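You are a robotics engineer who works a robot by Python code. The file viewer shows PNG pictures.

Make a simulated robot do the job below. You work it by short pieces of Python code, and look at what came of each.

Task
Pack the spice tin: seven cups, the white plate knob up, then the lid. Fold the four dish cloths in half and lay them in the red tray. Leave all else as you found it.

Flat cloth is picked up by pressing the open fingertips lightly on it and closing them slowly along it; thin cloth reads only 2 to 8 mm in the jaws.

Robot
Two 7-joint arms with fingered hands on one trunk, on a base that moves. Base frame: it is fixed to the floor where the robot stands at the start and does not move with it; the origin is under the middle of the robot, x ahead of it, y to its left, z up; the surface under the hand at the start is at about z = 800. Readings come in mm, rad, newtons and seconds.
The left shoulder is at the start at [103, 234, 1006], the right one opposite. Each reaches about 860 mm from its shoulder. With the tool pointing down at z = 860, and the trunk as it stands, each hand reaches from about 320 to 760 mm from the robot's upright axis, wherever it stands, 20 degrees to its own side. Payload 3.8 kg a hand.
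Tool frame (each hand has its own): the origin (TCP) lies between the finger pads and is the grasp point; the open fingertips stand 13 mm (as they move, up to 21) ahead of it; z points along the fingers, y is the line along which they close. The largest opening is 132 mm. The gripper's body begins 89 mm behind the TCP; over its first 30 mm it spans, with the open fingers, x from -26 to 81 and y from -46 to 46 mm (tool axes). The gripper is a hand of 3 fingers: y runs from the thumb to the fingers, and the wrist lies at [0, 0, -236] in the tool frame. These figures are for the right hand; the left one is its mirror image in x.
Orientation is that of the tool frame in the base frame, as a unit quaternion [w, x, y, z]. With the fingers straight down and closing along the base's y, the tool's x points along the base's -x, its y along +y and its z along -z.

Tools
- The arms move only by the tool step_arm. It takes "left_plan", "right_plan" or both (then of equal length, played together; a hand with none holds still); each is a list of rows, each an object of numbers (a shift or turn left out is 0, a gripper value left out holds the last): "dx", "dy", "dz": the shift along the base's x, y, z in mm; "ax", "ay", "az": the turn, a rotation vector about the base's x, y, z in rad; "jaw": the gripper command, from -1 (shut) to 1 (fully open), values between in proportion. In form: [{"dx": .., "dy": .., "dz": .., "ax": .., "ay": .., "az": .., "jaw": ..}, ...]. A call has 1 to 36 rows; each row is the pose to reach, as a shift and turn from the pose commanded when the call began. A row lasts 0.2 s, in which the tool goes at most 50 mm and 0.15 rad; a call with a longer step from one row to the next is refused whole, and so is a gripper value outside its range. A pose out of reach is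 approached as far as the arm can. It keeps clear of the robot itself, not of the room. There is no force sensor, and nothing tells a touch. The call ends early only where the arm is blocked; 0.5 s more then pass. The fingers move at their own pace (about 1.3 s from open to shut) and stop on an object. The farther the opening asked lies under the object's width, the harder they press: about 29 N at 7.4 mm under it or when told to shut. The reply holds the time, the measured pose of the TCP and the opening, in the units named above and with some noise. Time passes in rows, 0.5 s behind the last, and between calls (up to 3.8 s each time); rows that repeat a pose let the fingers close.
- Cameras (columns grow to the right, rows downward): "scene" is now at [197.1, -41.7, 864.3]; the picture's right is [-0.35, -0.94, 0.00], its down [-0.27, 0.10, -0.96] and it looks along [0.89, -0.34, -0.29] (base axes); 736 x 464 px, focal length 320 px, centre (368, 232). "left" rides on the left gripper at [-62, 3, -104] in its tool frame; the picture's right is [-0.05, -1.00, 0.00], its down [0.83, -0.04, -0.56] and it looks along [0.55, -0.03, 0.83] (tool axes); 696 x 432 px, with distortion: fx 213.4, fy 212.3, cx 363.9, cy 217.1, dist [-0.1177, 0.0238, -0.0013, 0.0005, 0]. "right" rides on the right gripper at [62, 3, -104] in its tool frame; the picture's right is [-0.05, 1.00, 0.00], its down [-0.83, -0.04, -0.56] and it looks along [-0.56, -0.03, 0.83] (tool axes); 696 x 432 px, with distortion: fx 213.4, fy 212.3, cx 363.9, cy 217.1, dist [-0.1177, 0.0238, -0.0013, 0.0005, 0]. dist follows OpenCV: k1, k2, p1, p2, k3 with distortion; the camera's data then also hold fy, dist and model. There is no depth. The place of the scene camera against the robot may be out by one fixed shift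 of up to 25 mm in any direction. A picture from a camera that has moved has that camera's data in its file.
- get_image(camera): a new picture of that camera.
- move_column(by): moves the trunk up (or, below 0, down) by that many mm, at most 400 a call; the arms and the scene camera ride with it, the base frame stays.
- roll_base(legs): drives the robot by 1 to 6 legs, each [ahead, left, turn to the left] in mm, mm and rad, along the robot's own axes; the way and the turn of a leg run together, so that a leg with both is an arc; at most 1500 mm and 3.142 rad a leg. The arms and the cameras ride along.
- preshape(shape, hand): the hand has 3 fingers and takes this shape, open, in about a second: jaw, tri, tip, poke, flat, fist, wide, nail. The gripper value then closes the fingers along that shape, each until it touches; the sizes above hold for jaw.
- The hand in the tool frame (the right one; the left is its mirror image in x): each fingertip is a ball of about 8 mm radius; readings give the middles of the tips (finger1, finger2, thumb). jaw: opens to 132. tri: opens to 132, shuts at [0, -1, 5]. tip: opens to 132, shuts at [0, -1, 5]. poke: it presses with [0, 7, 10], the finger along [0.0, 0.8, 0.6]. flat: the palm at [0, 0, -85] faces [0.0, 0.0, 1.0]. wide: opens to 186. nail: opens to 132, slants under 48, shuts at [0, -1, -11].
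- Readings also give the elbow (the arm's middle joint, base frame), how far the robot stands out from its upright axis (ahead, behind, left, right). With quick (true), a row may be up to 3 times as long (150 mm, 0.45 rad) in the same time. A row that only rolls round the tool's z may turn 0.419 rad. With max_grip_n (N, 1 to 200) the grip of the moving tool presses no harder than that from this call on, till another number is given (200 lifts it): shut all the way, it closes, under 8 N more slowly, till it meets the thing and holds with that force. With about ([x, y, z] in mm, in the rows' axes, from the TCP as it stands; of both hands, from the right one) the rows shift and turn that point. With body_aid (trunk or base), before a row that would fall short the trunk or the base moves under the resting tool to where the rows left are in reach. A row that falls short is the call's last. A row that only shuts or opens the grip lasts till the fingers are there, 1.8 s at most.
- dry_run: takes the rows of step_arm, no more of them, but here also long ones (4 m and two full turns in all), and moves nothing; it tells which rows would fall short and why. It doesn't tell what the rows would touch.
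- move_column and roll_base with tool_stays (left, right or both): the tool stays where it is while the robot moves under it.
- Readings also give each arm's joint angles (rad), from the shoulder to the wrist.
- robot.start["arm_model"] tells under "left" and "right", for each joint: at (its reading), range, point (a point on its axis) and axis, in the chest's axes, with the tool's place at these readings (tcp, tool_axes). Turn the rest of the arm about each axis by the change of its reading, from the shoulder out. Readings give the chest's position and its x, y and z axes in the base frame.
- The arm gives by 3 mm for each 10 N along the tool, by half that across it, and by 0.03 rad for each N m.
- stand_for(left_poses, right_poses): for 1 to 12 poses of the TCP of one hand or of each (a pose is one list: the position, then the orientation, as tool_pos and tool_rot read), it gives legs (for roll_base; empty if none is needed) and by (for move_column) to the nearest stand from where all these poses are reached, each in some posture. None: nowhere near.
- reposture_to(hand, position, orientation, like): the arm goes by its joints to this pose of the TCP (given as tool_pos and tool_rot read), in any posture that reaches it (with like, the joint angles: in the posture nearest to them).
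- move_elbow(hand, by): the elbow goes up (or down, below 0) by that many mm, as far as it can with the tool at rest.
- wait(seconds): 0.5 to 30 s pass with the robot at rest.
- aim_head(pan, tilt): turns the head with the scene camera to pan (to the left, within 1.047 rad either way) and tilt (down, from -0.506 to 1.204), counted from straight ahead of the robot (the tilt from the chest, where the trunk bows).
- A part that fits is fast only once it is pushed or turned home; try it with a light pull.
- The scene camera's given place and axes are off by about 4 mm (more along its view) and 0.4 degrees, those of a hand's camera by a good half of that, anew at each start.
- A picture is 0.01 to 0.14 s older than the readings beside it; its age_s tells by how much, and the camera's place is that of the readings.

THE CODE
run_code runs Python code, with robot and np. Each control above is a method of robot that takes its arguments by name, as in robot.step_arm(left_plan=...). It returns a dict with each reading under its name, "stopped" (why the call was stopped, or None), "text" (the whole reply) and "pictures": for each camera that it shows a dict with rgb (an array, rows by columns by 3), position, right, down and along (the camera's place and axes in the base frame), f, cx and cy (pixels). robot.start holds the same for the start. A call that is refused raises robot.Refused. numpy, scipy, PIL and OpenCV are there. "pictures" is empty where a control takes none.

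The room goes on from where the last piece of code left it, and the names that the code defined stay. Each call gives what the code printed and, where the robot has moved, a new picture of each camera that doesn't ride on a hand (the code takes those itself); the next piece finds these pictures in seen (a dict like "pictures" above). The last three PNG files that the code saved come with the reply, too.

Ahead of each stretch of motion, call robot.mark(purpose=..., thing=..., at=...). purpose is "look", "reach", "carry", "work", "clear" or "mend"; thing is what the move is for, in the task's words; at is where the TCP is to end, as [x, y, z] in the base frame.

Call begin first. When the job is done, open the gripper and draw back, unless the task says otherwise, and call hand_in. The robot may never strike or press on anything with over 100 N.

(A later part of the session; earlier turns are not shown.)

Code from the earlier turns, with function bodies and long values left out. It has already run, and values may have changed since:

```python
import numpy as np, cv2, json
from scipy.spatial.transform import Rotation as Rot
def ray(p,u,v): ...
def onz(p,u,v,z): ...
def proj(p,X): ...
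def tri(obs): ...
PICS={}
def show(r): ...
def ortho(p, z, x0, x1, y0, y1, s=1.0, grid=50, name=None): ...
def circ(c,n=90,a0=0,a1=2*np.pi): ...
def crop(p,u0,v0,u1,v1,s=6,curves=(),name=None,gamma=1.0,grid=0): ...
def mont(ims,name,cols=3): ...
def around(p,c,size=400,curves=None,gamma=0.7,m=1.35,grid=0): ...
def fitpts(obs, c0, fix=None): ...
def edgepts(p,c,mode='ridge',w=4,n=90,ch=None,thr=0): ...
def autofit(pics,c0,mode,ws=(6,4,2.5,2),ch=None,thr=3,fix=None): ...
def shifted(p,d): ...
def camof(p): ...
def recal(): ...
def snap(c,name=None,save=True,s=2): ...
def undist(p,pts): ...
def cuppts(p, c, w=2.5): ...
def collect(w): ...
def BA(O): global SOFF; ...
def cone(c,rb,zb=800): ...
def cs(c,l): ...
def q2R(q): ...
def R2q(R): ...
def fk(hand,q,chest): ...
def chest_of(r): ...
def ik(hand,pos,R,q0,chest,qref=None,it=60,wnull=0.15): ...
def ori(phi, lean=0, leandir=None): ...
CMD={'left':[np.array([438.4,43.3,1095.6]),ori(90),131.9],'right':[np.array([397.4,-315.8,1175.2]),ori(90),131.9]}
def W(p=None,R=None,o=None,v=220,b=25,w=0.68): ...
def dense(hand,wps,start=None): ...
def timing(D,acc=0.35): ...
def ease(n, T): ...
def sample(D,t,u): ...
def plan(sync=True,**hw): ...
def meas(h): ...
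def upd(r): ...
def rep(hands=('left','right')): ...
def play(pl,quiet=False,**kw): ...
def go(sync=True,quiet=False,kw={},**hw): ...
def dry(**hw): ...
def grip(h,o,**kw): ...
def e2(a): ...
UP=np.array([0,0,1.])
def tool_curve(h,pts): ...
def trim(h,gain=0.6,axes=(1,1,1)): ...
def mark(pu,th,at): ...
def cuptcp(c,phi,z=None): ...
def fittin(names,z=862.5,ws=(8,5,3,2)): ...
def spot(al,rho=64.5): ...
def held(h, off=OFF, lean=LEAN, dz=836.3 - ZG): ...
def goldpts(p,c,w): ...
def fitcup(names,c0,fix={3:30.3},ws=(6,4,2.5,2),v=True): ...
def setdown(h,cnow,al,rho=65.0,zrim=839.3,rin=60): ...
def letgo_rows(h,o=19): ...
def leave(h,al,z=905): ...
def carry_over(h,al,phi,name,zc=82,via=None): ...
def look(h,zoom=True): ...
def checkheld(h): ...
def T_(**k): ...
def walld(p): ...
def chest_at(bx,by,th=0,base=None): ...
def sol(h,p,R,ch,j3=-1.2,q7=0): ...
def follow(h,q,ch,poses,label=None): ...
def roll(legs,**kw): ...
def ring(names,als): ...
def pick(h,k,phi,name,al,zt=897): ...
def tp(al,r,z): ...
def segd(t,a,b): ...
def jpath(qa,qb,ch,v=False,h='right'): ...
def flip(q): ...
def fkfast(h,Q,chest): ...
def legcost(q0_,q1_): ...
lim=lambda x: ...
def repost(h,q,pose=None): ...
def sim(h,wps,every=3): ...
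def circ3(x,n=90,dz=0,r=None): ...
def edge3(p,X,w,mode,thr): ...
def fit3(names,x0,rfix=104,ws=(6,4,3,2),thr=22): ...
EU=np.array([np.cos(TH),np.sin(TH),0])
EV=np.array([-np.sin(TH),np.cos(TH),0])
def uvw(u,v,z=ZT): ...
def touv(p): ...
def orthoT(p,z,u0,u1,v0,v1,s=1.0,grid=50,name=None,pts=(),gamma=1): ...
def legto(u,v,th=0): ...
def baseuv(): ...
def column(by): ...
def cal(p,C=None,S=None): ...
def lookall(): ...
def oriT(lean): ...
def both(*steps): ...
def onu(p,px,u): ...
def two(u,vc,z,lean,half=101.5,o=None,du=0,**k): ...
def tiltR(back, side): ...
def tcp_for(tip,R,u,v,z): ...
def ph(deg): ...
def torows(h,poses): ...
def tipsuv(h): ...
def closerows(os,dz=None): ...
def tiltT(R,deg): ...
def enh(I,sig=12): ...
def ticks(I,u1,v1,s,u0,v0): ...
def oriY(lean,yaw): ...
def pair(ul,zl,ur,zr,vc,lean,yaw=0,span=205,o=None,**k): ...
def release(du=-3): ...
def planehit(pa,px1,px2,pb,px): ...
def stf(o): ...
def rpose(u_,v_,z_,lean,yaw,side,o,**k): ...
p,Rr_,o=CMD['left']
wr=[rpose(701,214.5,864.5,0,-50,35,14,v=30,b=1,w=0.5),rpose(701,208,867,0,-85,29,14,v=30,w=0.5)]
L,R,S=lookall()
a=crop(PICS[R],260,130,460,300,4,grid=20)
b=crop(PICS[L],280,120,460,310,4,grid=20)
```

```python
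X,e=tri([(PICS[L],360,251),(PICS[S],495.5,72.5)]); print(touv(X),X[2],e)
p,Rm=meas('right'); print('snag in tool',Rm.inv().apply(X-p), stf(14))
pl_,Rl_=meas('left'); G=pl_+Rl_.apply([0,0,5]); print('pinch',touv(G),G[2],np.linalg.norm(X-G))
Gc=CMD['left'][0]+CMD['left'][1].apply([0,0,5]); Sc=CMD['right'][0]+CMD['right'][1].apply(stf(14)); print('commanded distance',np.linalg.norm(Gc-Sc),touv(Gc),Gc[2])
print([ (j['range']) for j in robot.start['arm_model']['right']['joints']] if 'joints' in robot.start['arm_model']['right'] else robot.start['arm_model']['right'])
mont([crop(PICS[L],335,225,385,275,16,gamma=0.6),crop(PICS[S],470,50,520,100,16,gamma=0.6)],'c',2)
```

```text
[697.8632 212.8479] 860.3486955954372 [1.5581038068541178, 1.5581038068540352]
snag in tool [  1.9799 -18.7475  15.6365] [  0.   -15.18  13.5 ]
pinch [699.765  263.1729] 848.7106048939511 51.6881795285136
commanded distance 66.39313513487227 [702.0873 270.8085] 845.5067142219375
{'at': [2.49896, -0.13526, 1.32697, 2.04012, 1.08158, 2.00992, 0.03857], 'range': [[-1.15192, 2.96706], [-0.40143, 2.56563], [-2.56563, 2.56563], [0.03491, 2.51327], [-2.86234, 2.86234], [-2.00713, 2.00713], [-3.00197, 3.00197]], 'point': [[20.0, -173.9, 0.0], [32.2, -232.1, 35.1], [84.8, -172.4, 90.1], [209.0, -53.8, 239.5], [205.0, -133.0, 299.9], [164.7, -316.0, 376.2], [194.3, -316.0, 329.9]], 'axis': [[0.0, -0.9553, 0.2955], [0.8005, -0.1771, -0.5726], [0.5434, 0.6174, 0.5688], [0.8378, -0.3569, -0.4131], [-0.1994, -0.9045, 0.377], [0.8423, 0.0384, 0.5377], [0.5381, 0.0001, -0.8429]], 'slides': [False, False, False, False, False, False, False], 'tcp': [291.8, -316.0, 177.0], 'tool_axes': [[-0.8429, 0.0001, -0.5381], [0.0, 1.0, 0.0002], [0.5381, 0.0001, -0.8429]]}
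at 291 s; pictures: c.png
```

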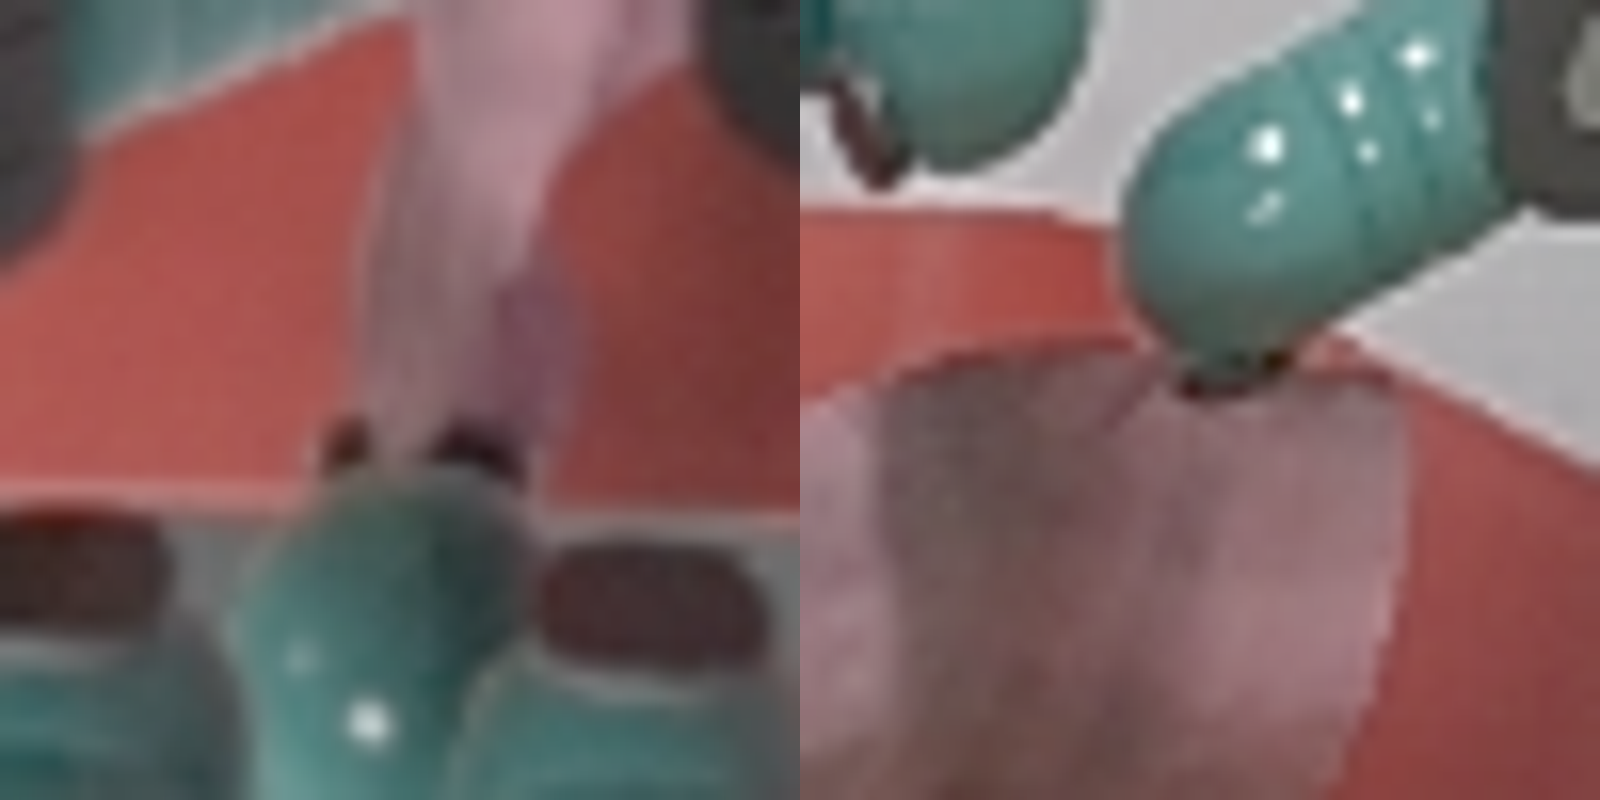

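```python
g=np.r_[touv(Gc),Gc[2]]
def at(dv,D): 
    dv=np.array(dv,float); return g+D*dv/np.linalg.norm(dv)
wr=[rpose(*at((-0.05,-0.93,0.35),64),0,-45,33,14,v=40,b=1,w=0.65),rpose(*at((-0.25,-0.9,0.37),64),0,-10,38,14,v=40,b=1,w=0.65),rpose(*at((-0.42,-0.82,0.39),65),0,20,42,14,v=40,w=0.65)]
for b in wr:
    print(touv(b['p']).round(0),b['p'][2].round(0),b['R'].apply([0,-0.6,0.8])@np.array([EU,EV,UP]).T)
dry(right=wr)
print(sim('right',wr))
```

```text
[688. 213.] 885.0 [ 0.4243  0.0799 -0.902 ]
[671. 207.] 881.0 [ 0.5909  0.4104 -0.6946]
[661. 205.] 877.0 [ 0.5638  0.6878 -0.4572]
16 rows: every row is in reach
0 [723. 105. 886.] [ 1.49  0.93 -0.8   1.35  1.7  -1.43 -1.05] 0.1 [ 435. -130. 1045.] wall 337.0
3 [717. 105. 886.] [ 1.45  0.94 -0.76  1.38  1.71 -1.41 -1.42] 0.0 [ 427. -137. 1038.] wall 329.0
6 [710. 104. 885.] [ 1.4   0.96 -0.72  1.42  1.73 -1.4  -1.79] 0.0 [ 419. -144. 1030.] wall 321.0
9 [699. 103. 882.] [ 1.34  0.98 -0.67  1.46  1.75 -1.37 -2.17] 0.0 [ 406. -153. 1019.] wall 310.0
12 [690. 102. 880.] [ 1.27  0.99 -0.62  1.5   1.77 -1.36 -2.55] 0.0 [ 394. -160. 1009.] wall 302.0
15 [684. 101. 877.] [ 1.23  0.99 -0.58  1.51  1.79 -1.35 -2.87] 0.0 [ 386. -163. 1000.] wall 297.0
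None
at 291 s; pictures: scene
```

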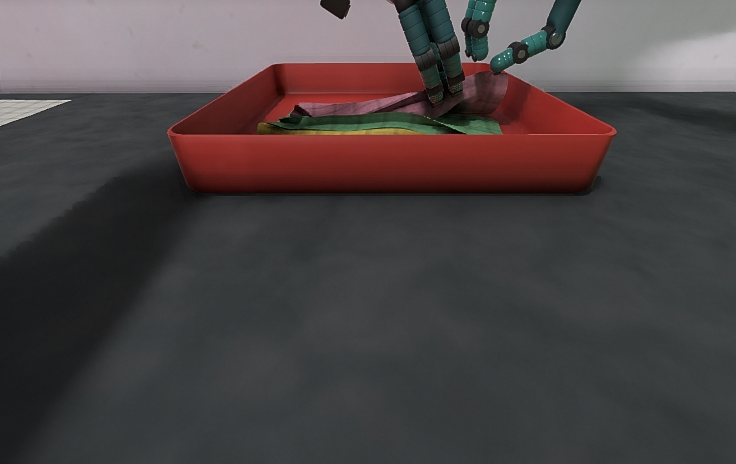

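```python
try: go(right=wr)
except RuntimeError as e: print(e)
rep(['left'])
L,R,S=lookall()
a=crop(PICS[R],240,110,480,320,4,grid=20); b=crop(PICS[L],260,120,460,330,4,grid=20)
mont([b,a],'cc',2)
crop(PICS[S],320,10,560,140,7,name='s',grid=10)
```

```text
right pos [684.2 102.4 877.4] err [ 0.1  1.2 -0. ] rerr [0.003 0.006 0.009] open 13.2 elbow [388.1, -163.2, 1000.5] q [1.229, 0.988, -0.585, 1.511, 1.798, -1.349, -2.873] tips [[11.7, 14.9, 5.1], [-12.0, 14.7, 4.8], [0.3, -15.1, 3.6]]
t 295.0 stopped None out [655.0, 280.0, 322.0, 520.0] chest [180.7, 313.1, 1106.1] base [148.6, 317.1, -0.141]
left pos [736.9 162.5 849.6] err [ 1.4  0.1 -0.4] rerr [ 0.005  0.004 -0.008] open 0.0 elbow [573.8, 504.9, 1042.6] q [1.696, 0.463, -0.991, 1.058, -1.616, 1.318, 0.857] tips [[-12.2, 4.4, 6.8], [11.8, 3.9, 5.0], [0.2, -6.0, 4.6]]
t 295.0 stopped None out [655.0, 280.0, 322.0, 520.0] chest [180.7, 313.1, 1106.1] base [148.6, 317.1, -0.141]
at 295 s; pictures: scene, cc.png, s.png
```

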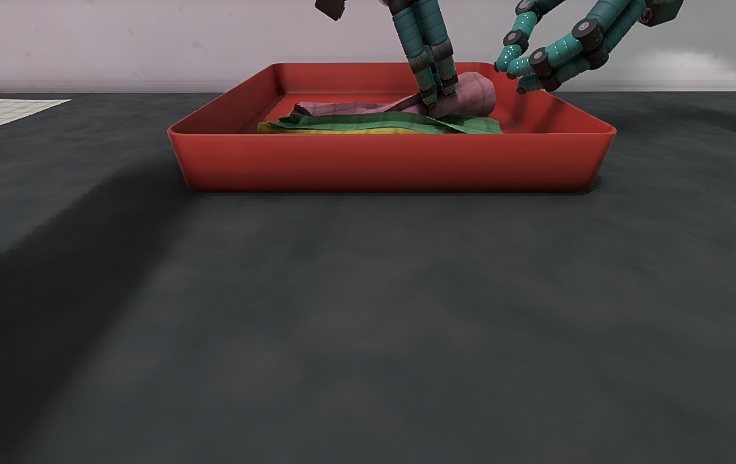

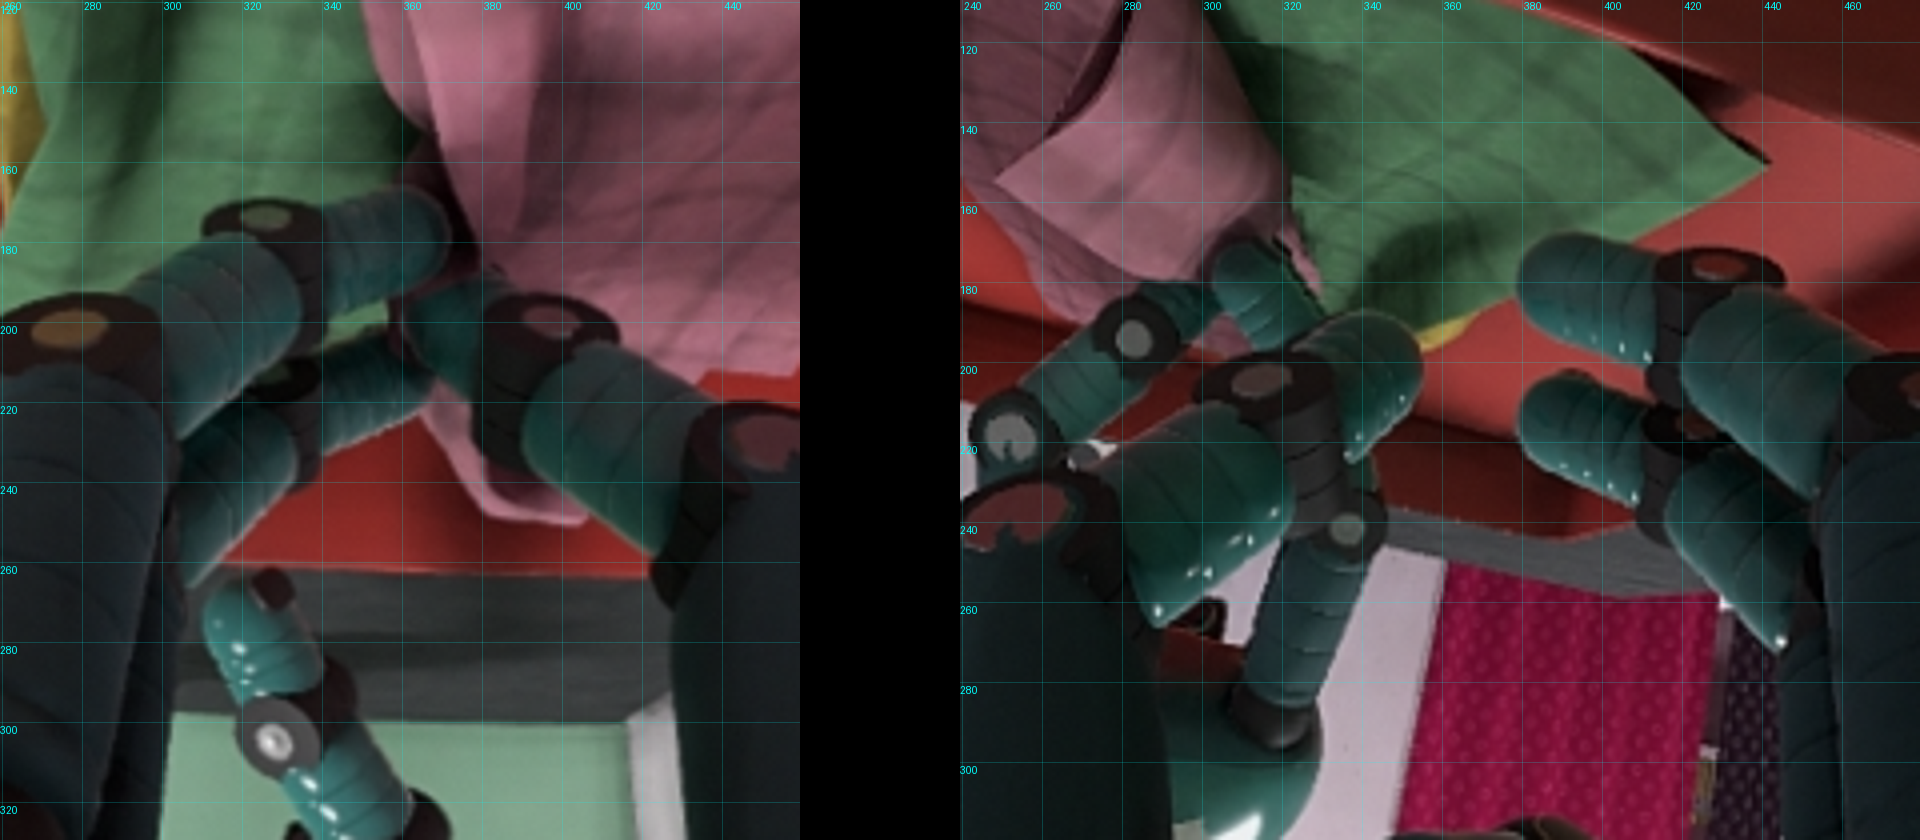

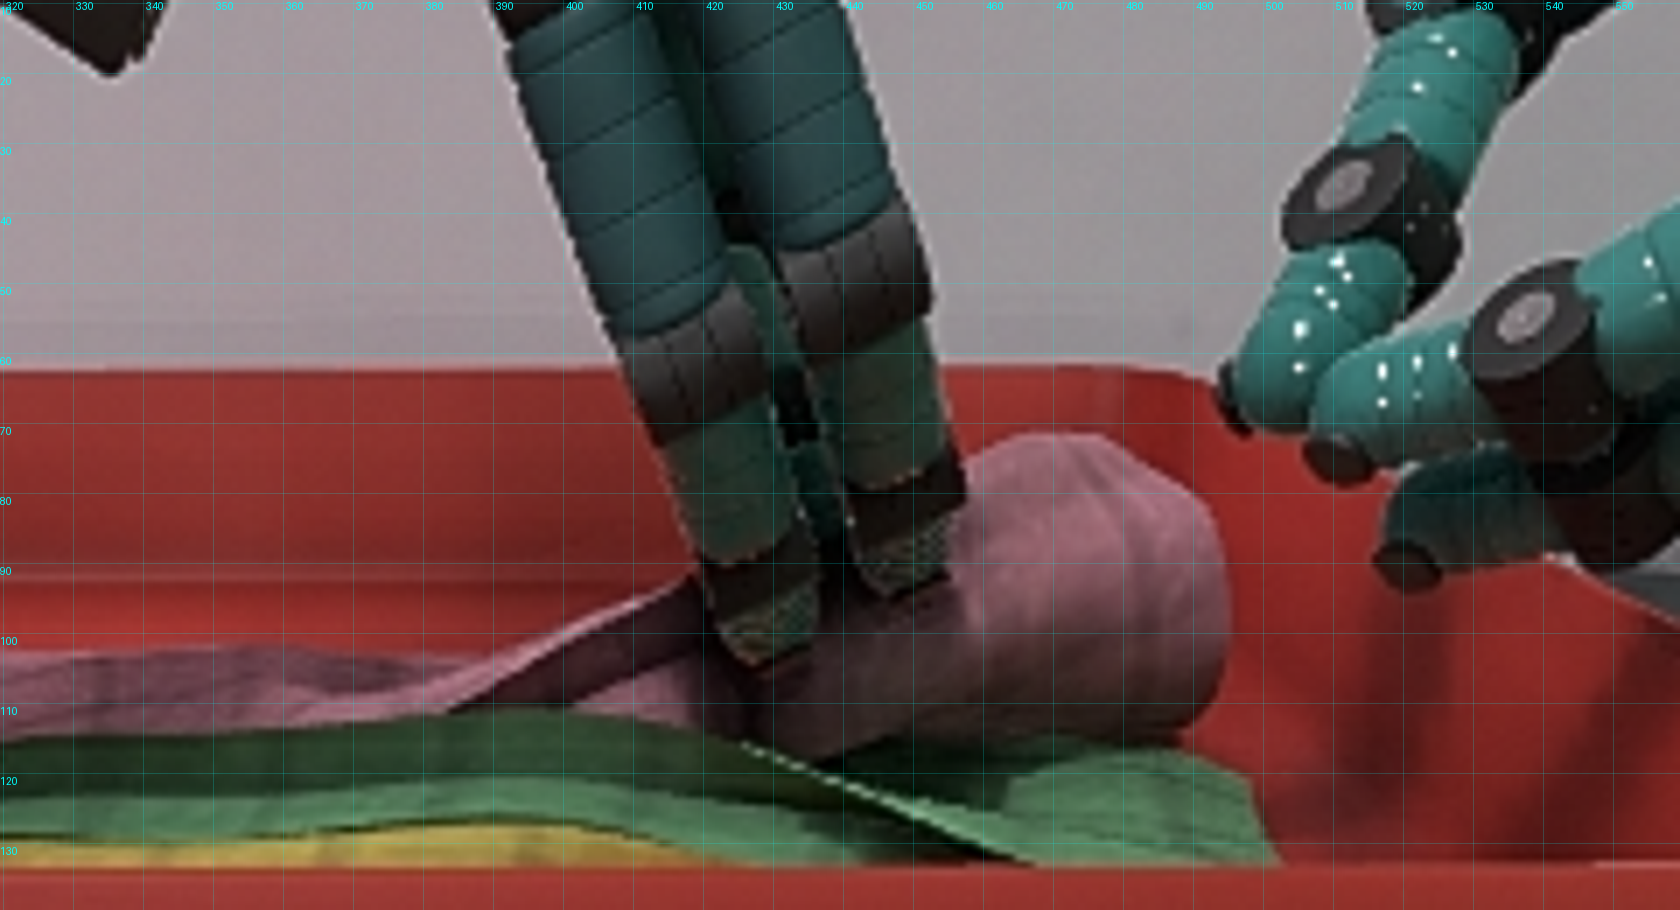

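```python
mark('mend','pink dish cloth: lay its fold flat',uvw(680,274,840))
Rq2=Rot.from_rotvec(-EU*np.radians(12))*oriY(26,0)
Rs=Rot.from_rotvec(EU*np.radians(14))*oriY(12,-3)
wl=[W(uvw(690,273,847),Rot.from_rotvec(-EU*np.radians(20))*oriY(14,0),v=40,b=3),W(uvw(678,274,839),Rq2,v=40)]
wr=[W(uvw(690,208,898),Rot.from_rotvec(EU*np.radians(28))*oriY(6,8),o=8,v=100,b=15),W(uvw(748,218,890),Rs,o=4,v=120)]
dry(left=wl,right=wr)
go(left=wl,right=wr)
L,R,S=lookall()
a=crop(PICS[R],260,80,560,340,3,grid=20); b=crop(PICS[L],260,60,540,330,3,grid=20)
mont([b,a],'cc',2)
crop(PICS[S],260,30,560,140,6,name='s',grid=10)
```

```text
6 rows: every row is in reach
left pos [712.4 166.1 838.5] err [ 0.5 -1.  -0.5] rerr [ 0.003  0.01  -0.004] open 0.0 elbow [576.1, 520.9, 1048.4] q [1.717, 0.529, -1.223, 1.566, -2.169, 1.311, 1.473] tips [[-12.2, 4.4, 6.8], [11.8, 3.9, 5.0], [0.2, -6.0, 4.6]]
right pos [772.9 101.9 889.2] err [ 0.4  0.9 -0.8] rerr [0.004 0.004 0.003] open 3.7 elbow [464.3, -97.1, 1059.2] q [1.607, 0.819, -0.866, 1.321, 1.344, -1.471, -2.276] tips [[12.5, 10.5, 6.1], [-11.7, 10.1, 5.0], [-0.8, -10.5, 4.4]]
t 296.8 stopped None out [696.0, 280.0, 326.0, 440.0] chest [180.7, 313.2, 1106.1] base [148.6, 317.1, -0.141]
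at 297 s; pictures: scene, cc.png, s.png
```

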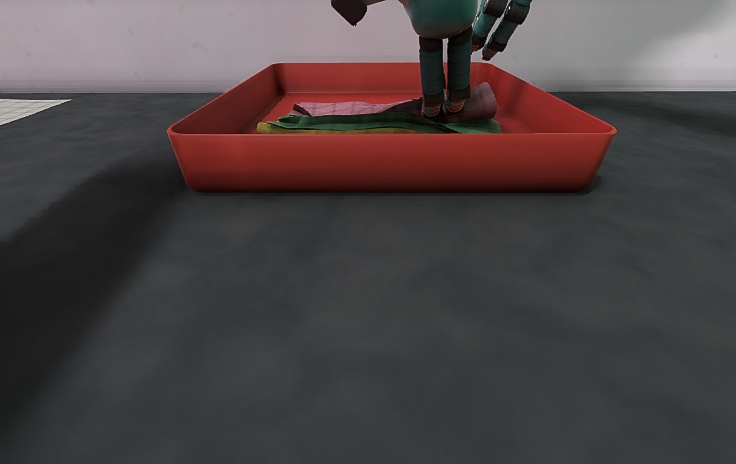

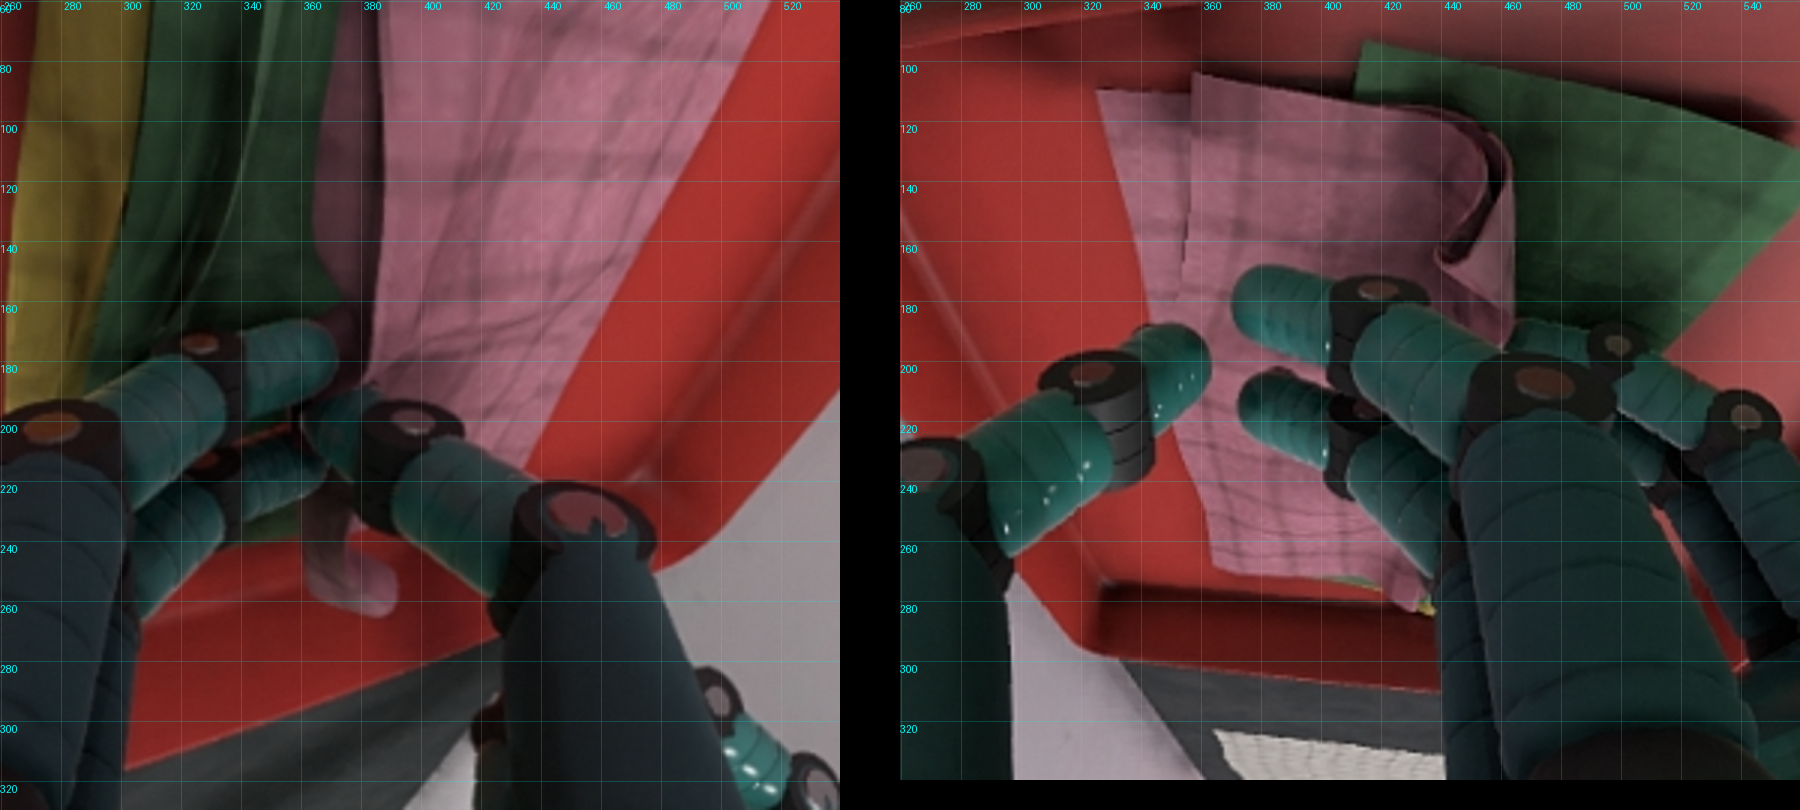

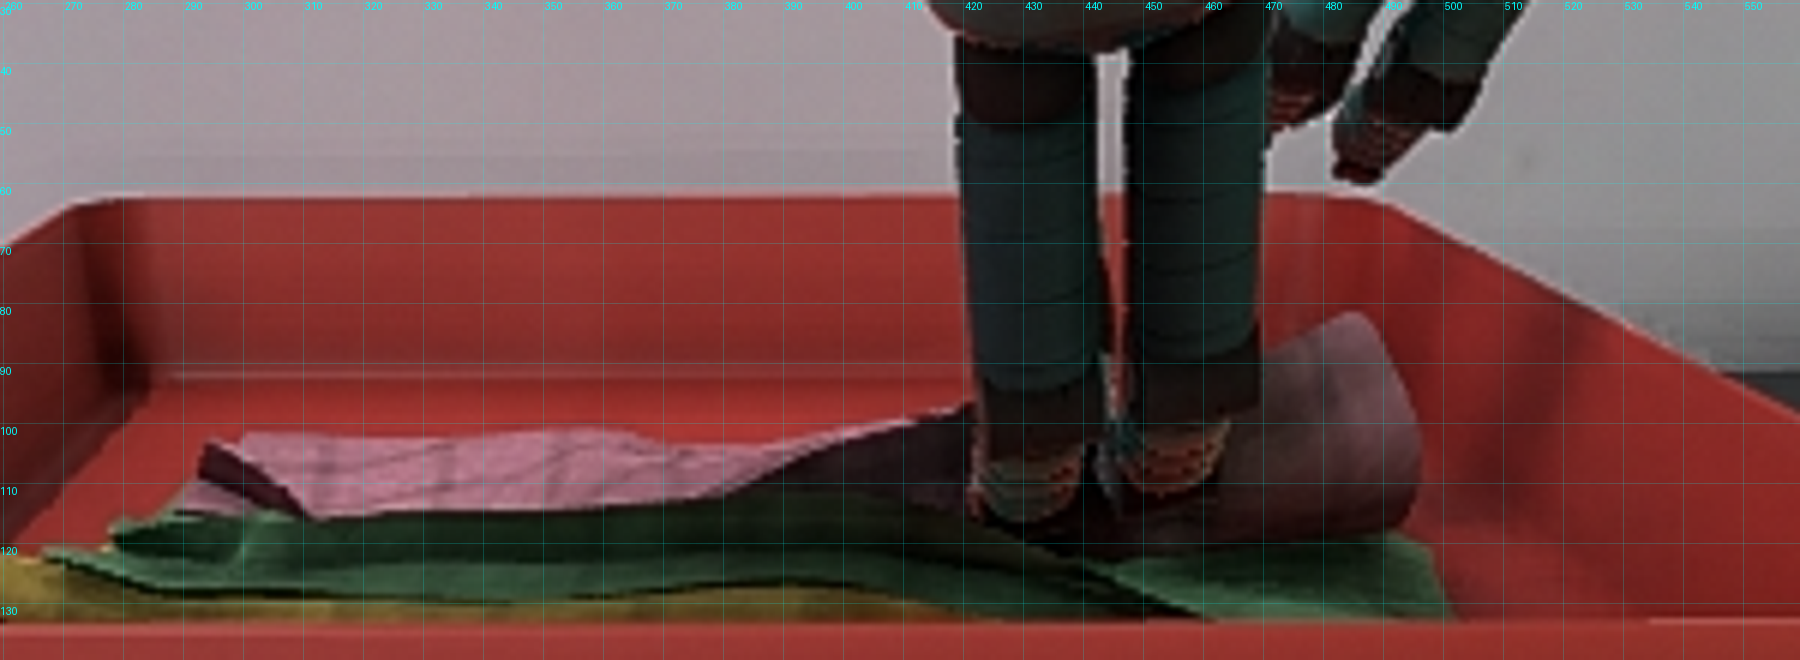

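```python
mark('clear','pink dish cloth',uvw(672,300,880))
p,Rr_,o=CMD['left']; u_,v_=touv(p)
def RL(side,lean): return Rot.from_rotvec(-EU*np.radians(side))*oriY(lean,0)
rows=[(uvw(u_-1,v_,840),RL(11,22),10),(uvw(u_-3,v_,843),RL(9,16),22),(uvw(u_-3,v_,848),RL(7,11),30),(uvw(u_-3,v_+6,862),RL(5,8),30),(uvw(u_-3,v_+25,882),RL(3,8),30)]
play({'left':rows})
L,R,S=lookall()
a=crop(PICS[R],260,80,560,340,3,grid=20); b=crop(PICS[L],260,60,540,330,3,grid=20)
mont([b,a],'cc',2)
crop(PICS[S],260,30,560,140,6,name='s',grid=10)
mont([orthoT(PICS[k],812,600,870,160,500,2.7,50) for k in(L,R)],'o',2)
```

```text
left pos [713.  191.1 884.6] err [ 0.2 -1.1  2.6] rerr [ 0.001  0.01  -0.002] open 31.4 elbow [580.8, 488.8, 1093.8] q [1.861, 0.468, -1.15, 1.25, -1.782, 1.562, 1.148] tips [[-11.2, 23.3, 5.7], [12.0, 22.8, 4.7], [0.1, -23.9, 4.1]]
t 298.5 stopped None out [696.0, 280.0, 312.0, 440.0] chest [180.7, 313.3, 1106.1] base [148.6, 317.1, -0.141]
at 298 s; pictures: scene, cc.png, s.png, o.png
```

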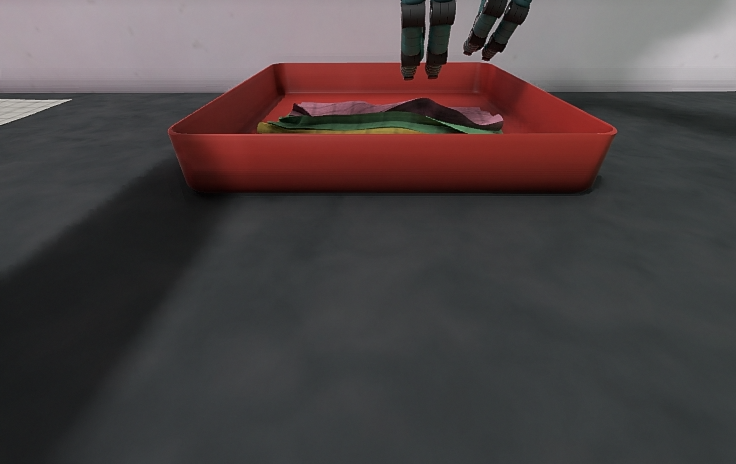

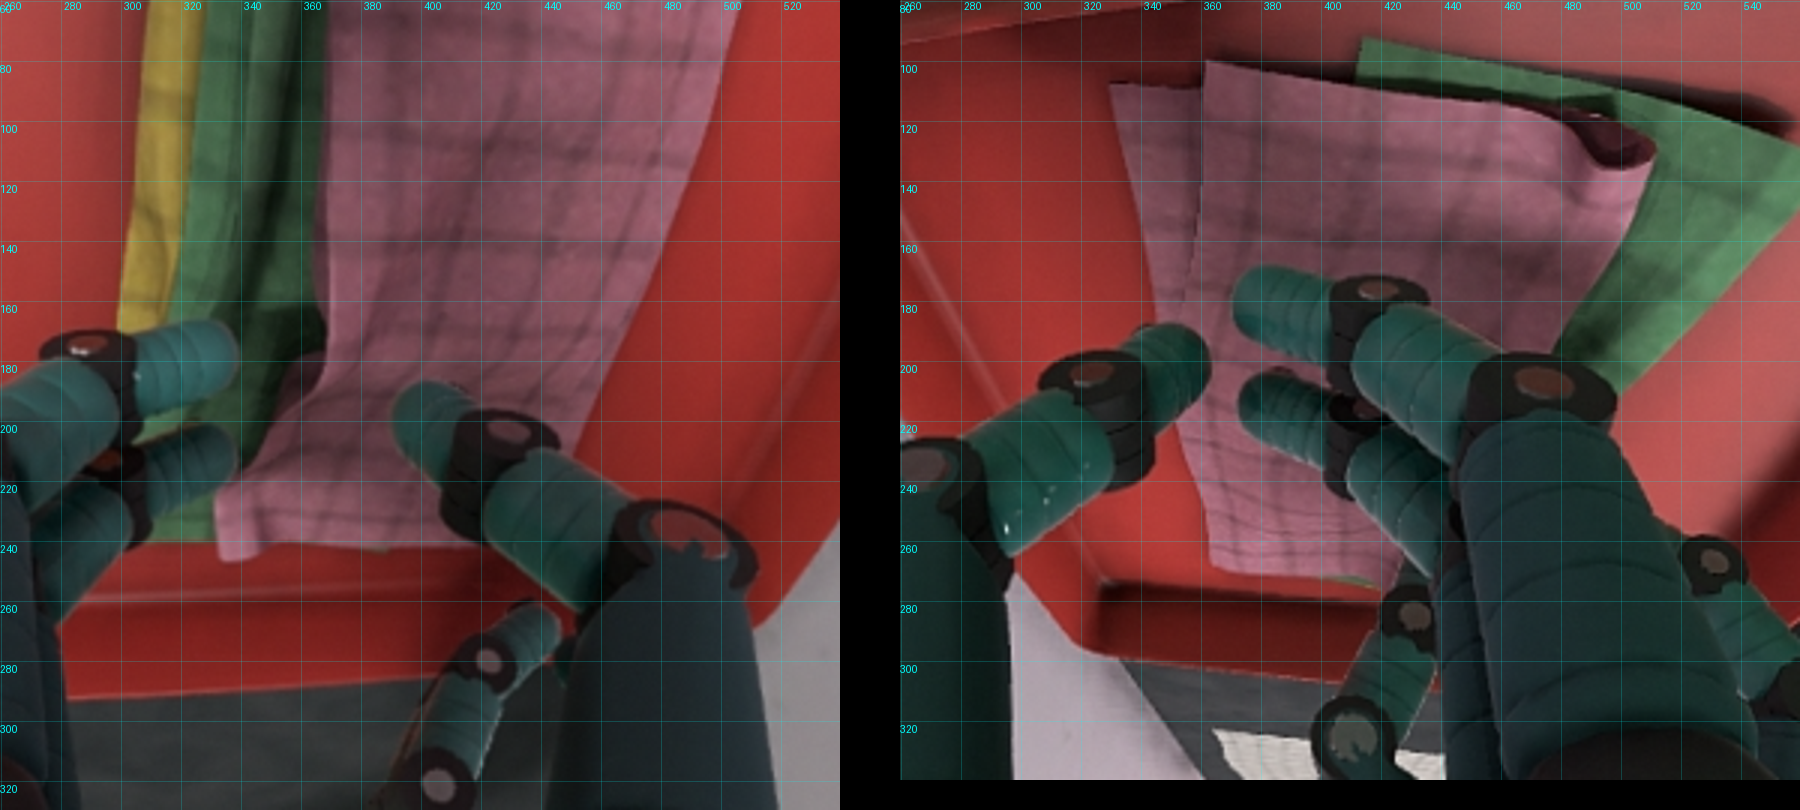

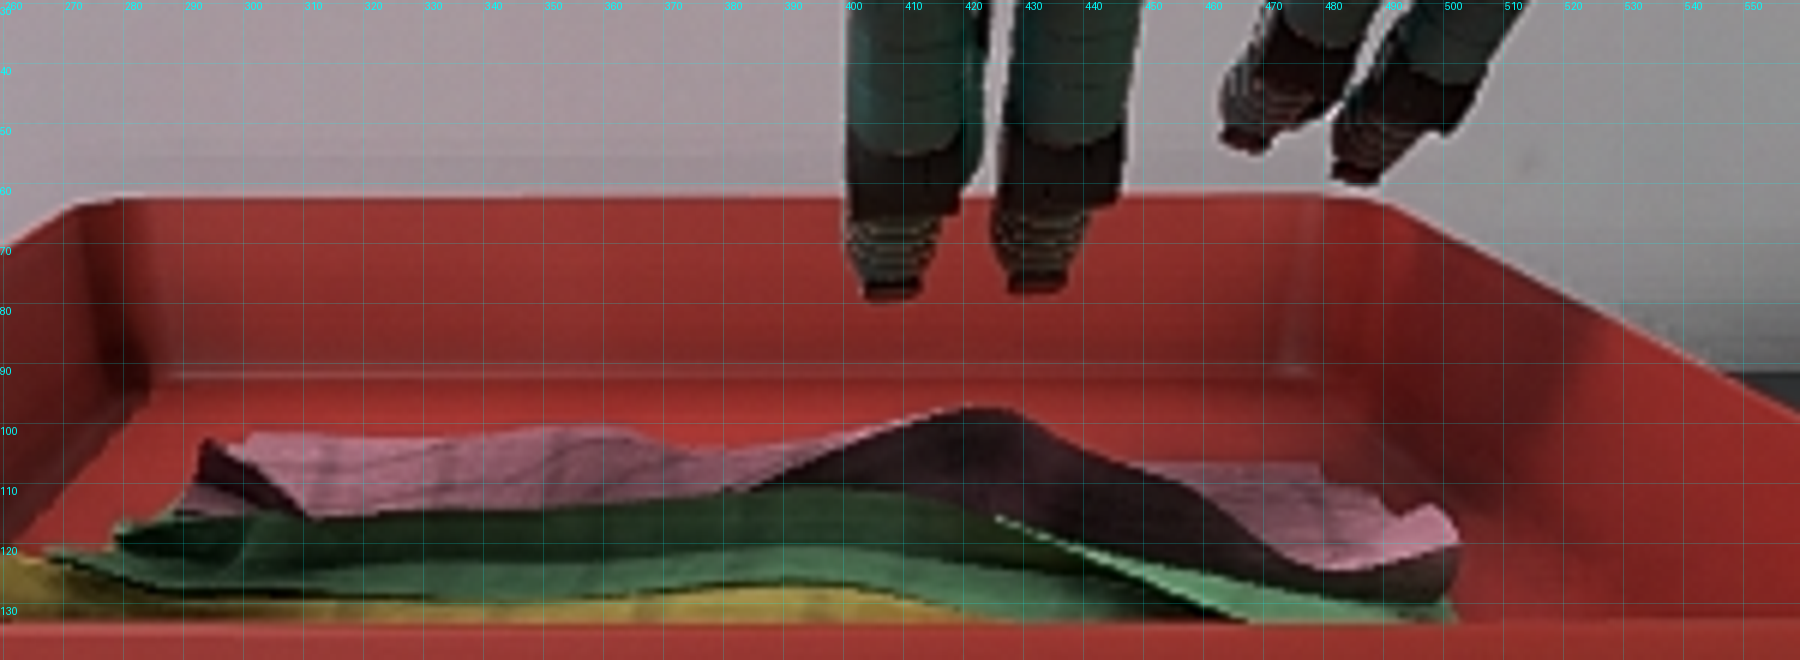

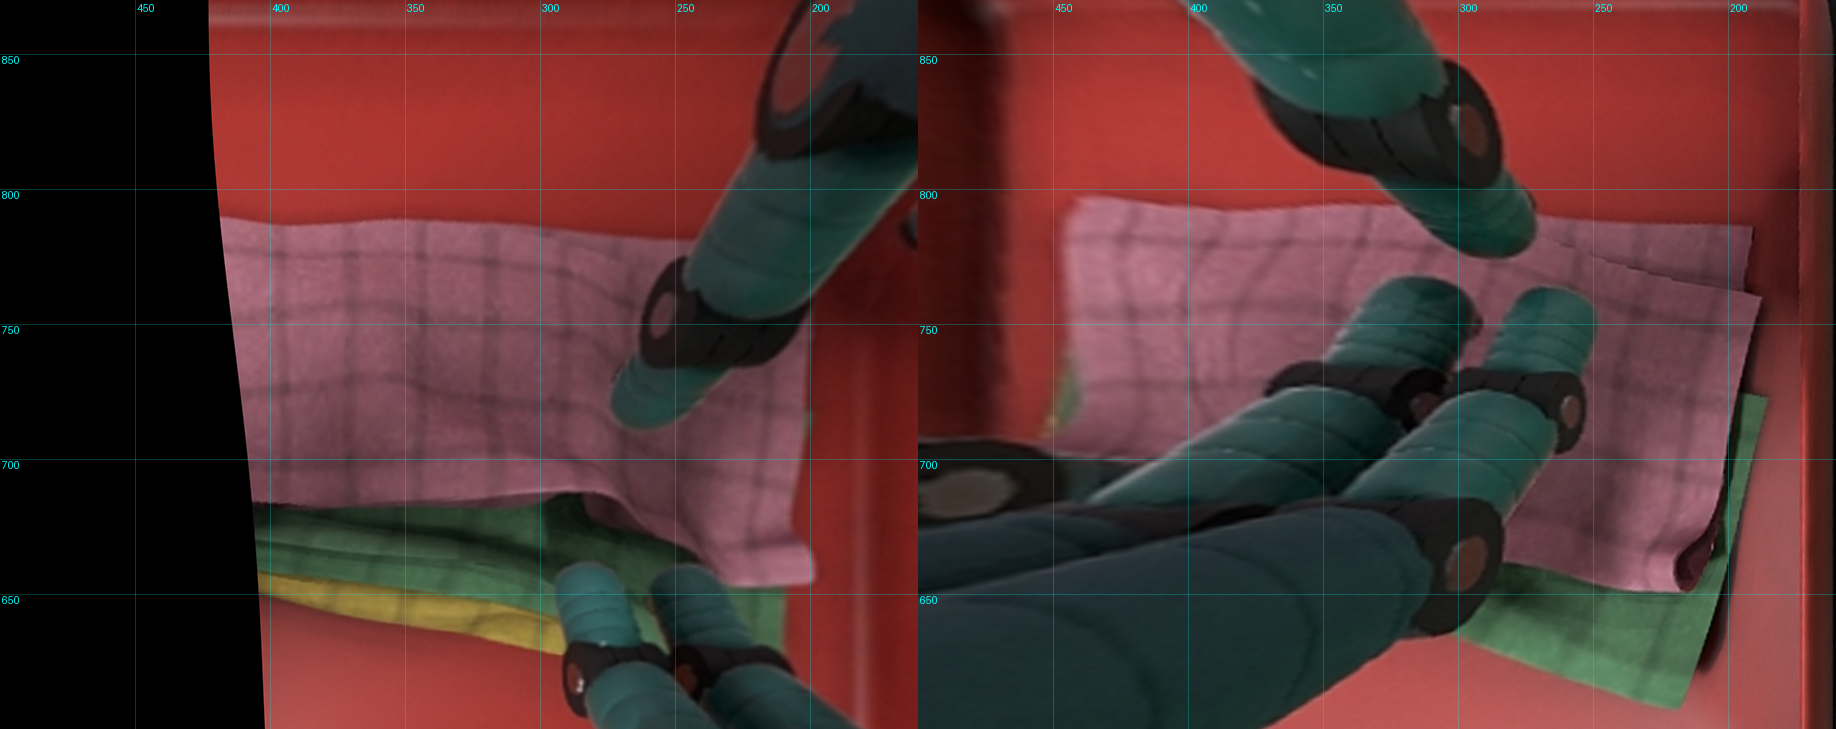

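```python
mark('work','pink dish cloth: smooth the fold flat',uvw(652,286,842))
Rn=RL(3,-8)
wl=[W(uvw(690,288,858),Rn,v=110,b=5),W(uvw(686,286,844),Rn,v=70,b=4),W(uvw(668,286,841),Rn,v=50,b=4),W(uvw(654,286,841.5),Rn,v=50,b=4),W(uvw(655,300,885),RL(0,4),v=110)]
wr=[W(uvw(760,225,900),oriY(18,0),o=30,v=60)]
dry(left=wl,right=wr,sync=False)
go(sync=False,left=wl,right=wr)
L,R,S=lookall()
crop(PICS[S],260,30,560,140,6,name='s',grid=10)
mont([orthoT(PICS[k],812,600,870,160,500,2.7,50) for k in(L,R)],'o',2)
```

```text
10 rows: left hand would fall short: row 6, 7, 8, 9, 10 (row 6: the arm would meet the other arm; short by 11.0 mm and 0.0 rad; another posture of the arm reaches the last pose; with body_aid the robot looks for a place from which the rows are in reach)
!! clock: 299.9
left_tool_pos: [708.7, 178.9, 841.7]
left_tool_rot: [-0.067, -0.646, 0.759, 0.039]
left_opening: 31.4
left_shape: jaw
left_fingertips: [[-11.2, 23.3, 5.7], [12.0, 22.8, 4.7], [0.1, -23.9, 4.1]]
left_joint angles: [1.871, 0.25, -1.14, 0.733, -1.632, 1.639, 0.848]
left_elbow: [559.2, 422.1, 1078.2]
left hand out of reach, approached as far as the arm can: row 6 (row 6: the arm would meet the other arm; short by 7.0 mm and 0.0 rad)
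right_tool_pos: [784.7, 106.2, 899.6]
right_tool_rot: [0.102, -0.643, 0.75, -0.114]
right_opening: 29.0
right_shape: jaw
right_fingertips: [[12.1, 22.9, 6.2], [-12.6, 22.3, 5.0], [-0.5, -23.7, 3.5]]
right_joint angles: [1.712, 0.756, -0.995, 1.337, 1.164, -1.548, -2.236]
right_elbow: [481.1, -66.8, 1080.1]
left joints allow a turn about the tool's z of: [3.84, -2.094]
right joints allow a turn about the tool's z of: [1.047, -0.698]
trunk travel left (down, up): [-406.0, 76.0]
robot x, y, heading: [148.6, 317.1, -0.141]
stands out: [709.0, 280.0, 309.0, 408.0]
chest position: [180.7, 313.1, 1106.1]
chest axes: [[0.9103, -0.1318, -0.3923], [0.1433, 0.9897, 0.0], [0.3883, -0.0562, 0.9198]]
head pan, tilt: [0.0, 0.62]
Traceback (most recent call last):
  File "code156", line 6, in <module>
    go(sync=False,left=wl,right=wr)
    ~~^^^^^^^^^^^^^^^^^^^^^^^^^^^^^
  File "code12", line 63, in go
    def go(sync=True,quiet=False,kw={},**hw): return play(plan(sync,**hw),quiet,**kw)
                                                     ~~~~^^^^^^^^^^^^^^^^^^^^^^^^^^^^
  File "code12", line 60, in play
    print('!!',r['text']); raise RuntimeError('stopped')
                           ^^^^^^^^^^^^^^^^^^^^^^^^^^^^^
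RuntimeError: stopped
at 300 s; pictures: scene
```

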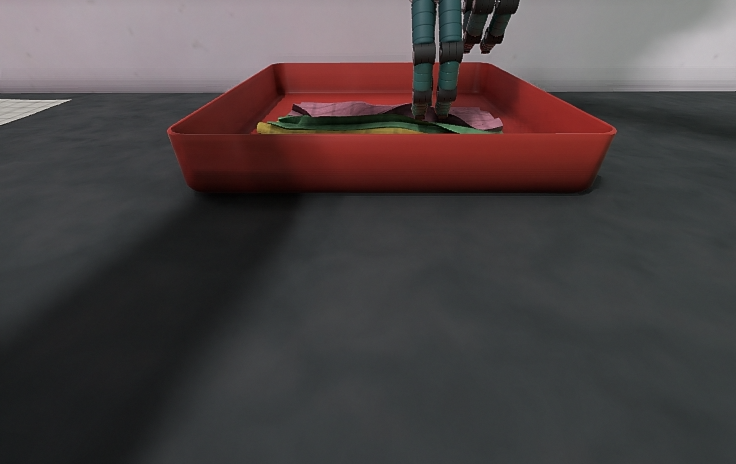

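```python
r=robot.get_image(camera='left')
for h in CMD:
    p,Rm=meas(h); print(h,touv(p),p[2],(Rm*oriY(0,0).inv()).as_rotvec()@np.array([EU,EV,UP]).T*57.3)
CMD['left']=[meas('left')[0],Rot.from_rotvec([0,-0.008,0])*meas('left')[1],30]
CMD['right']=[meas('right')[0],meas('right')[1],30]
Rn2=RL(12,-6)
wl=[W(uvw(671,286,841.7),Rn2,v=50,b=1),W(uvw(654,287,842),Rn2,v=50,b=4),W(uvw(655,305,885),RL(8,4),v=110)]
wr=[W(uvw(765,205,903),Rot.from_rotvec(EU*np.radians(8))*oriY(18,0),v=90)]
dry(left=wl,right=wr,sync=False)
```

```text
left [672.9883 285.2151] 841.7 [-2.9251  8.4012 -0.3957]
right [759.2157 224.9978] 899.6 [  0.3749 -17.6013   0.0151]
6 rows: every row is in reach
at 300 s; pictures: scene
```

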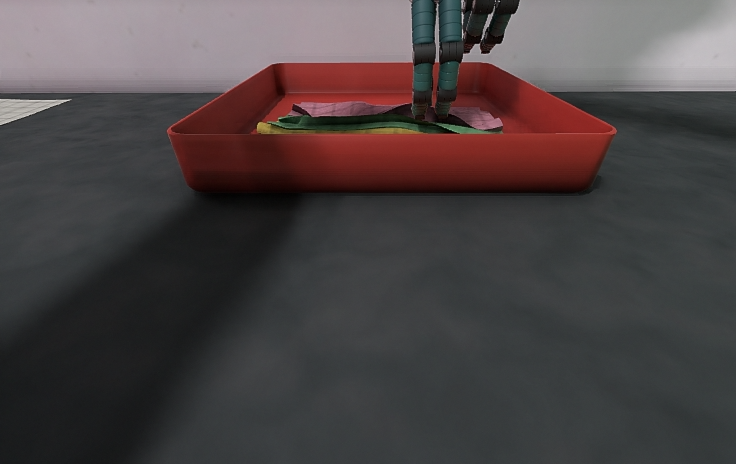

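```python
go(sync=False,left=wl,right=wr)
L,R,S=lookall()
crop(PICS[S],260,30,560,140,6,name='s',grid=10)
mont([orthoT(PICS[k],812,600,870,160,500,2.7,50) for k in(L,R)],'o',2)
```

```text
left pos [694.4 202.8 884.8] err [ 0.4  1.6 -0.2] rerr [-0.003  0.012  0.   ] open 31.4 elbow [583.4, 517.2, 1083.3] q [1.805, 0.545, -1.096, 1.354, -1.709, 1.546, 1.168] tips [[-11.2, 23.3, 5.7], [12.0, 22.8, 4.7], [0.1, -23.9, 4.1]]
right pos [787.9  86.1 902.3] err [ 0.5  0.5 -0.7] rerr [-0.002  0.005 -0.003] open 29.0 elbow [465.6, -92.8, 1069.6] q [1.646, 0.836, -0.911, 1.36, 1.234, -1.468, -2.286] tips [[12.1, 22.9, 6.2], [-12.6, 22.3, 5.0], [-0.5, -23.7, 3.5]]
t 301.5 stopped None out [715.0, 280.0, 329.0, 439.0] chest [180.6, 313.3, 1106.1] base [148.6, 317.1, -0.141]
at 301 s; pictures: scene, s.png, o.png
```

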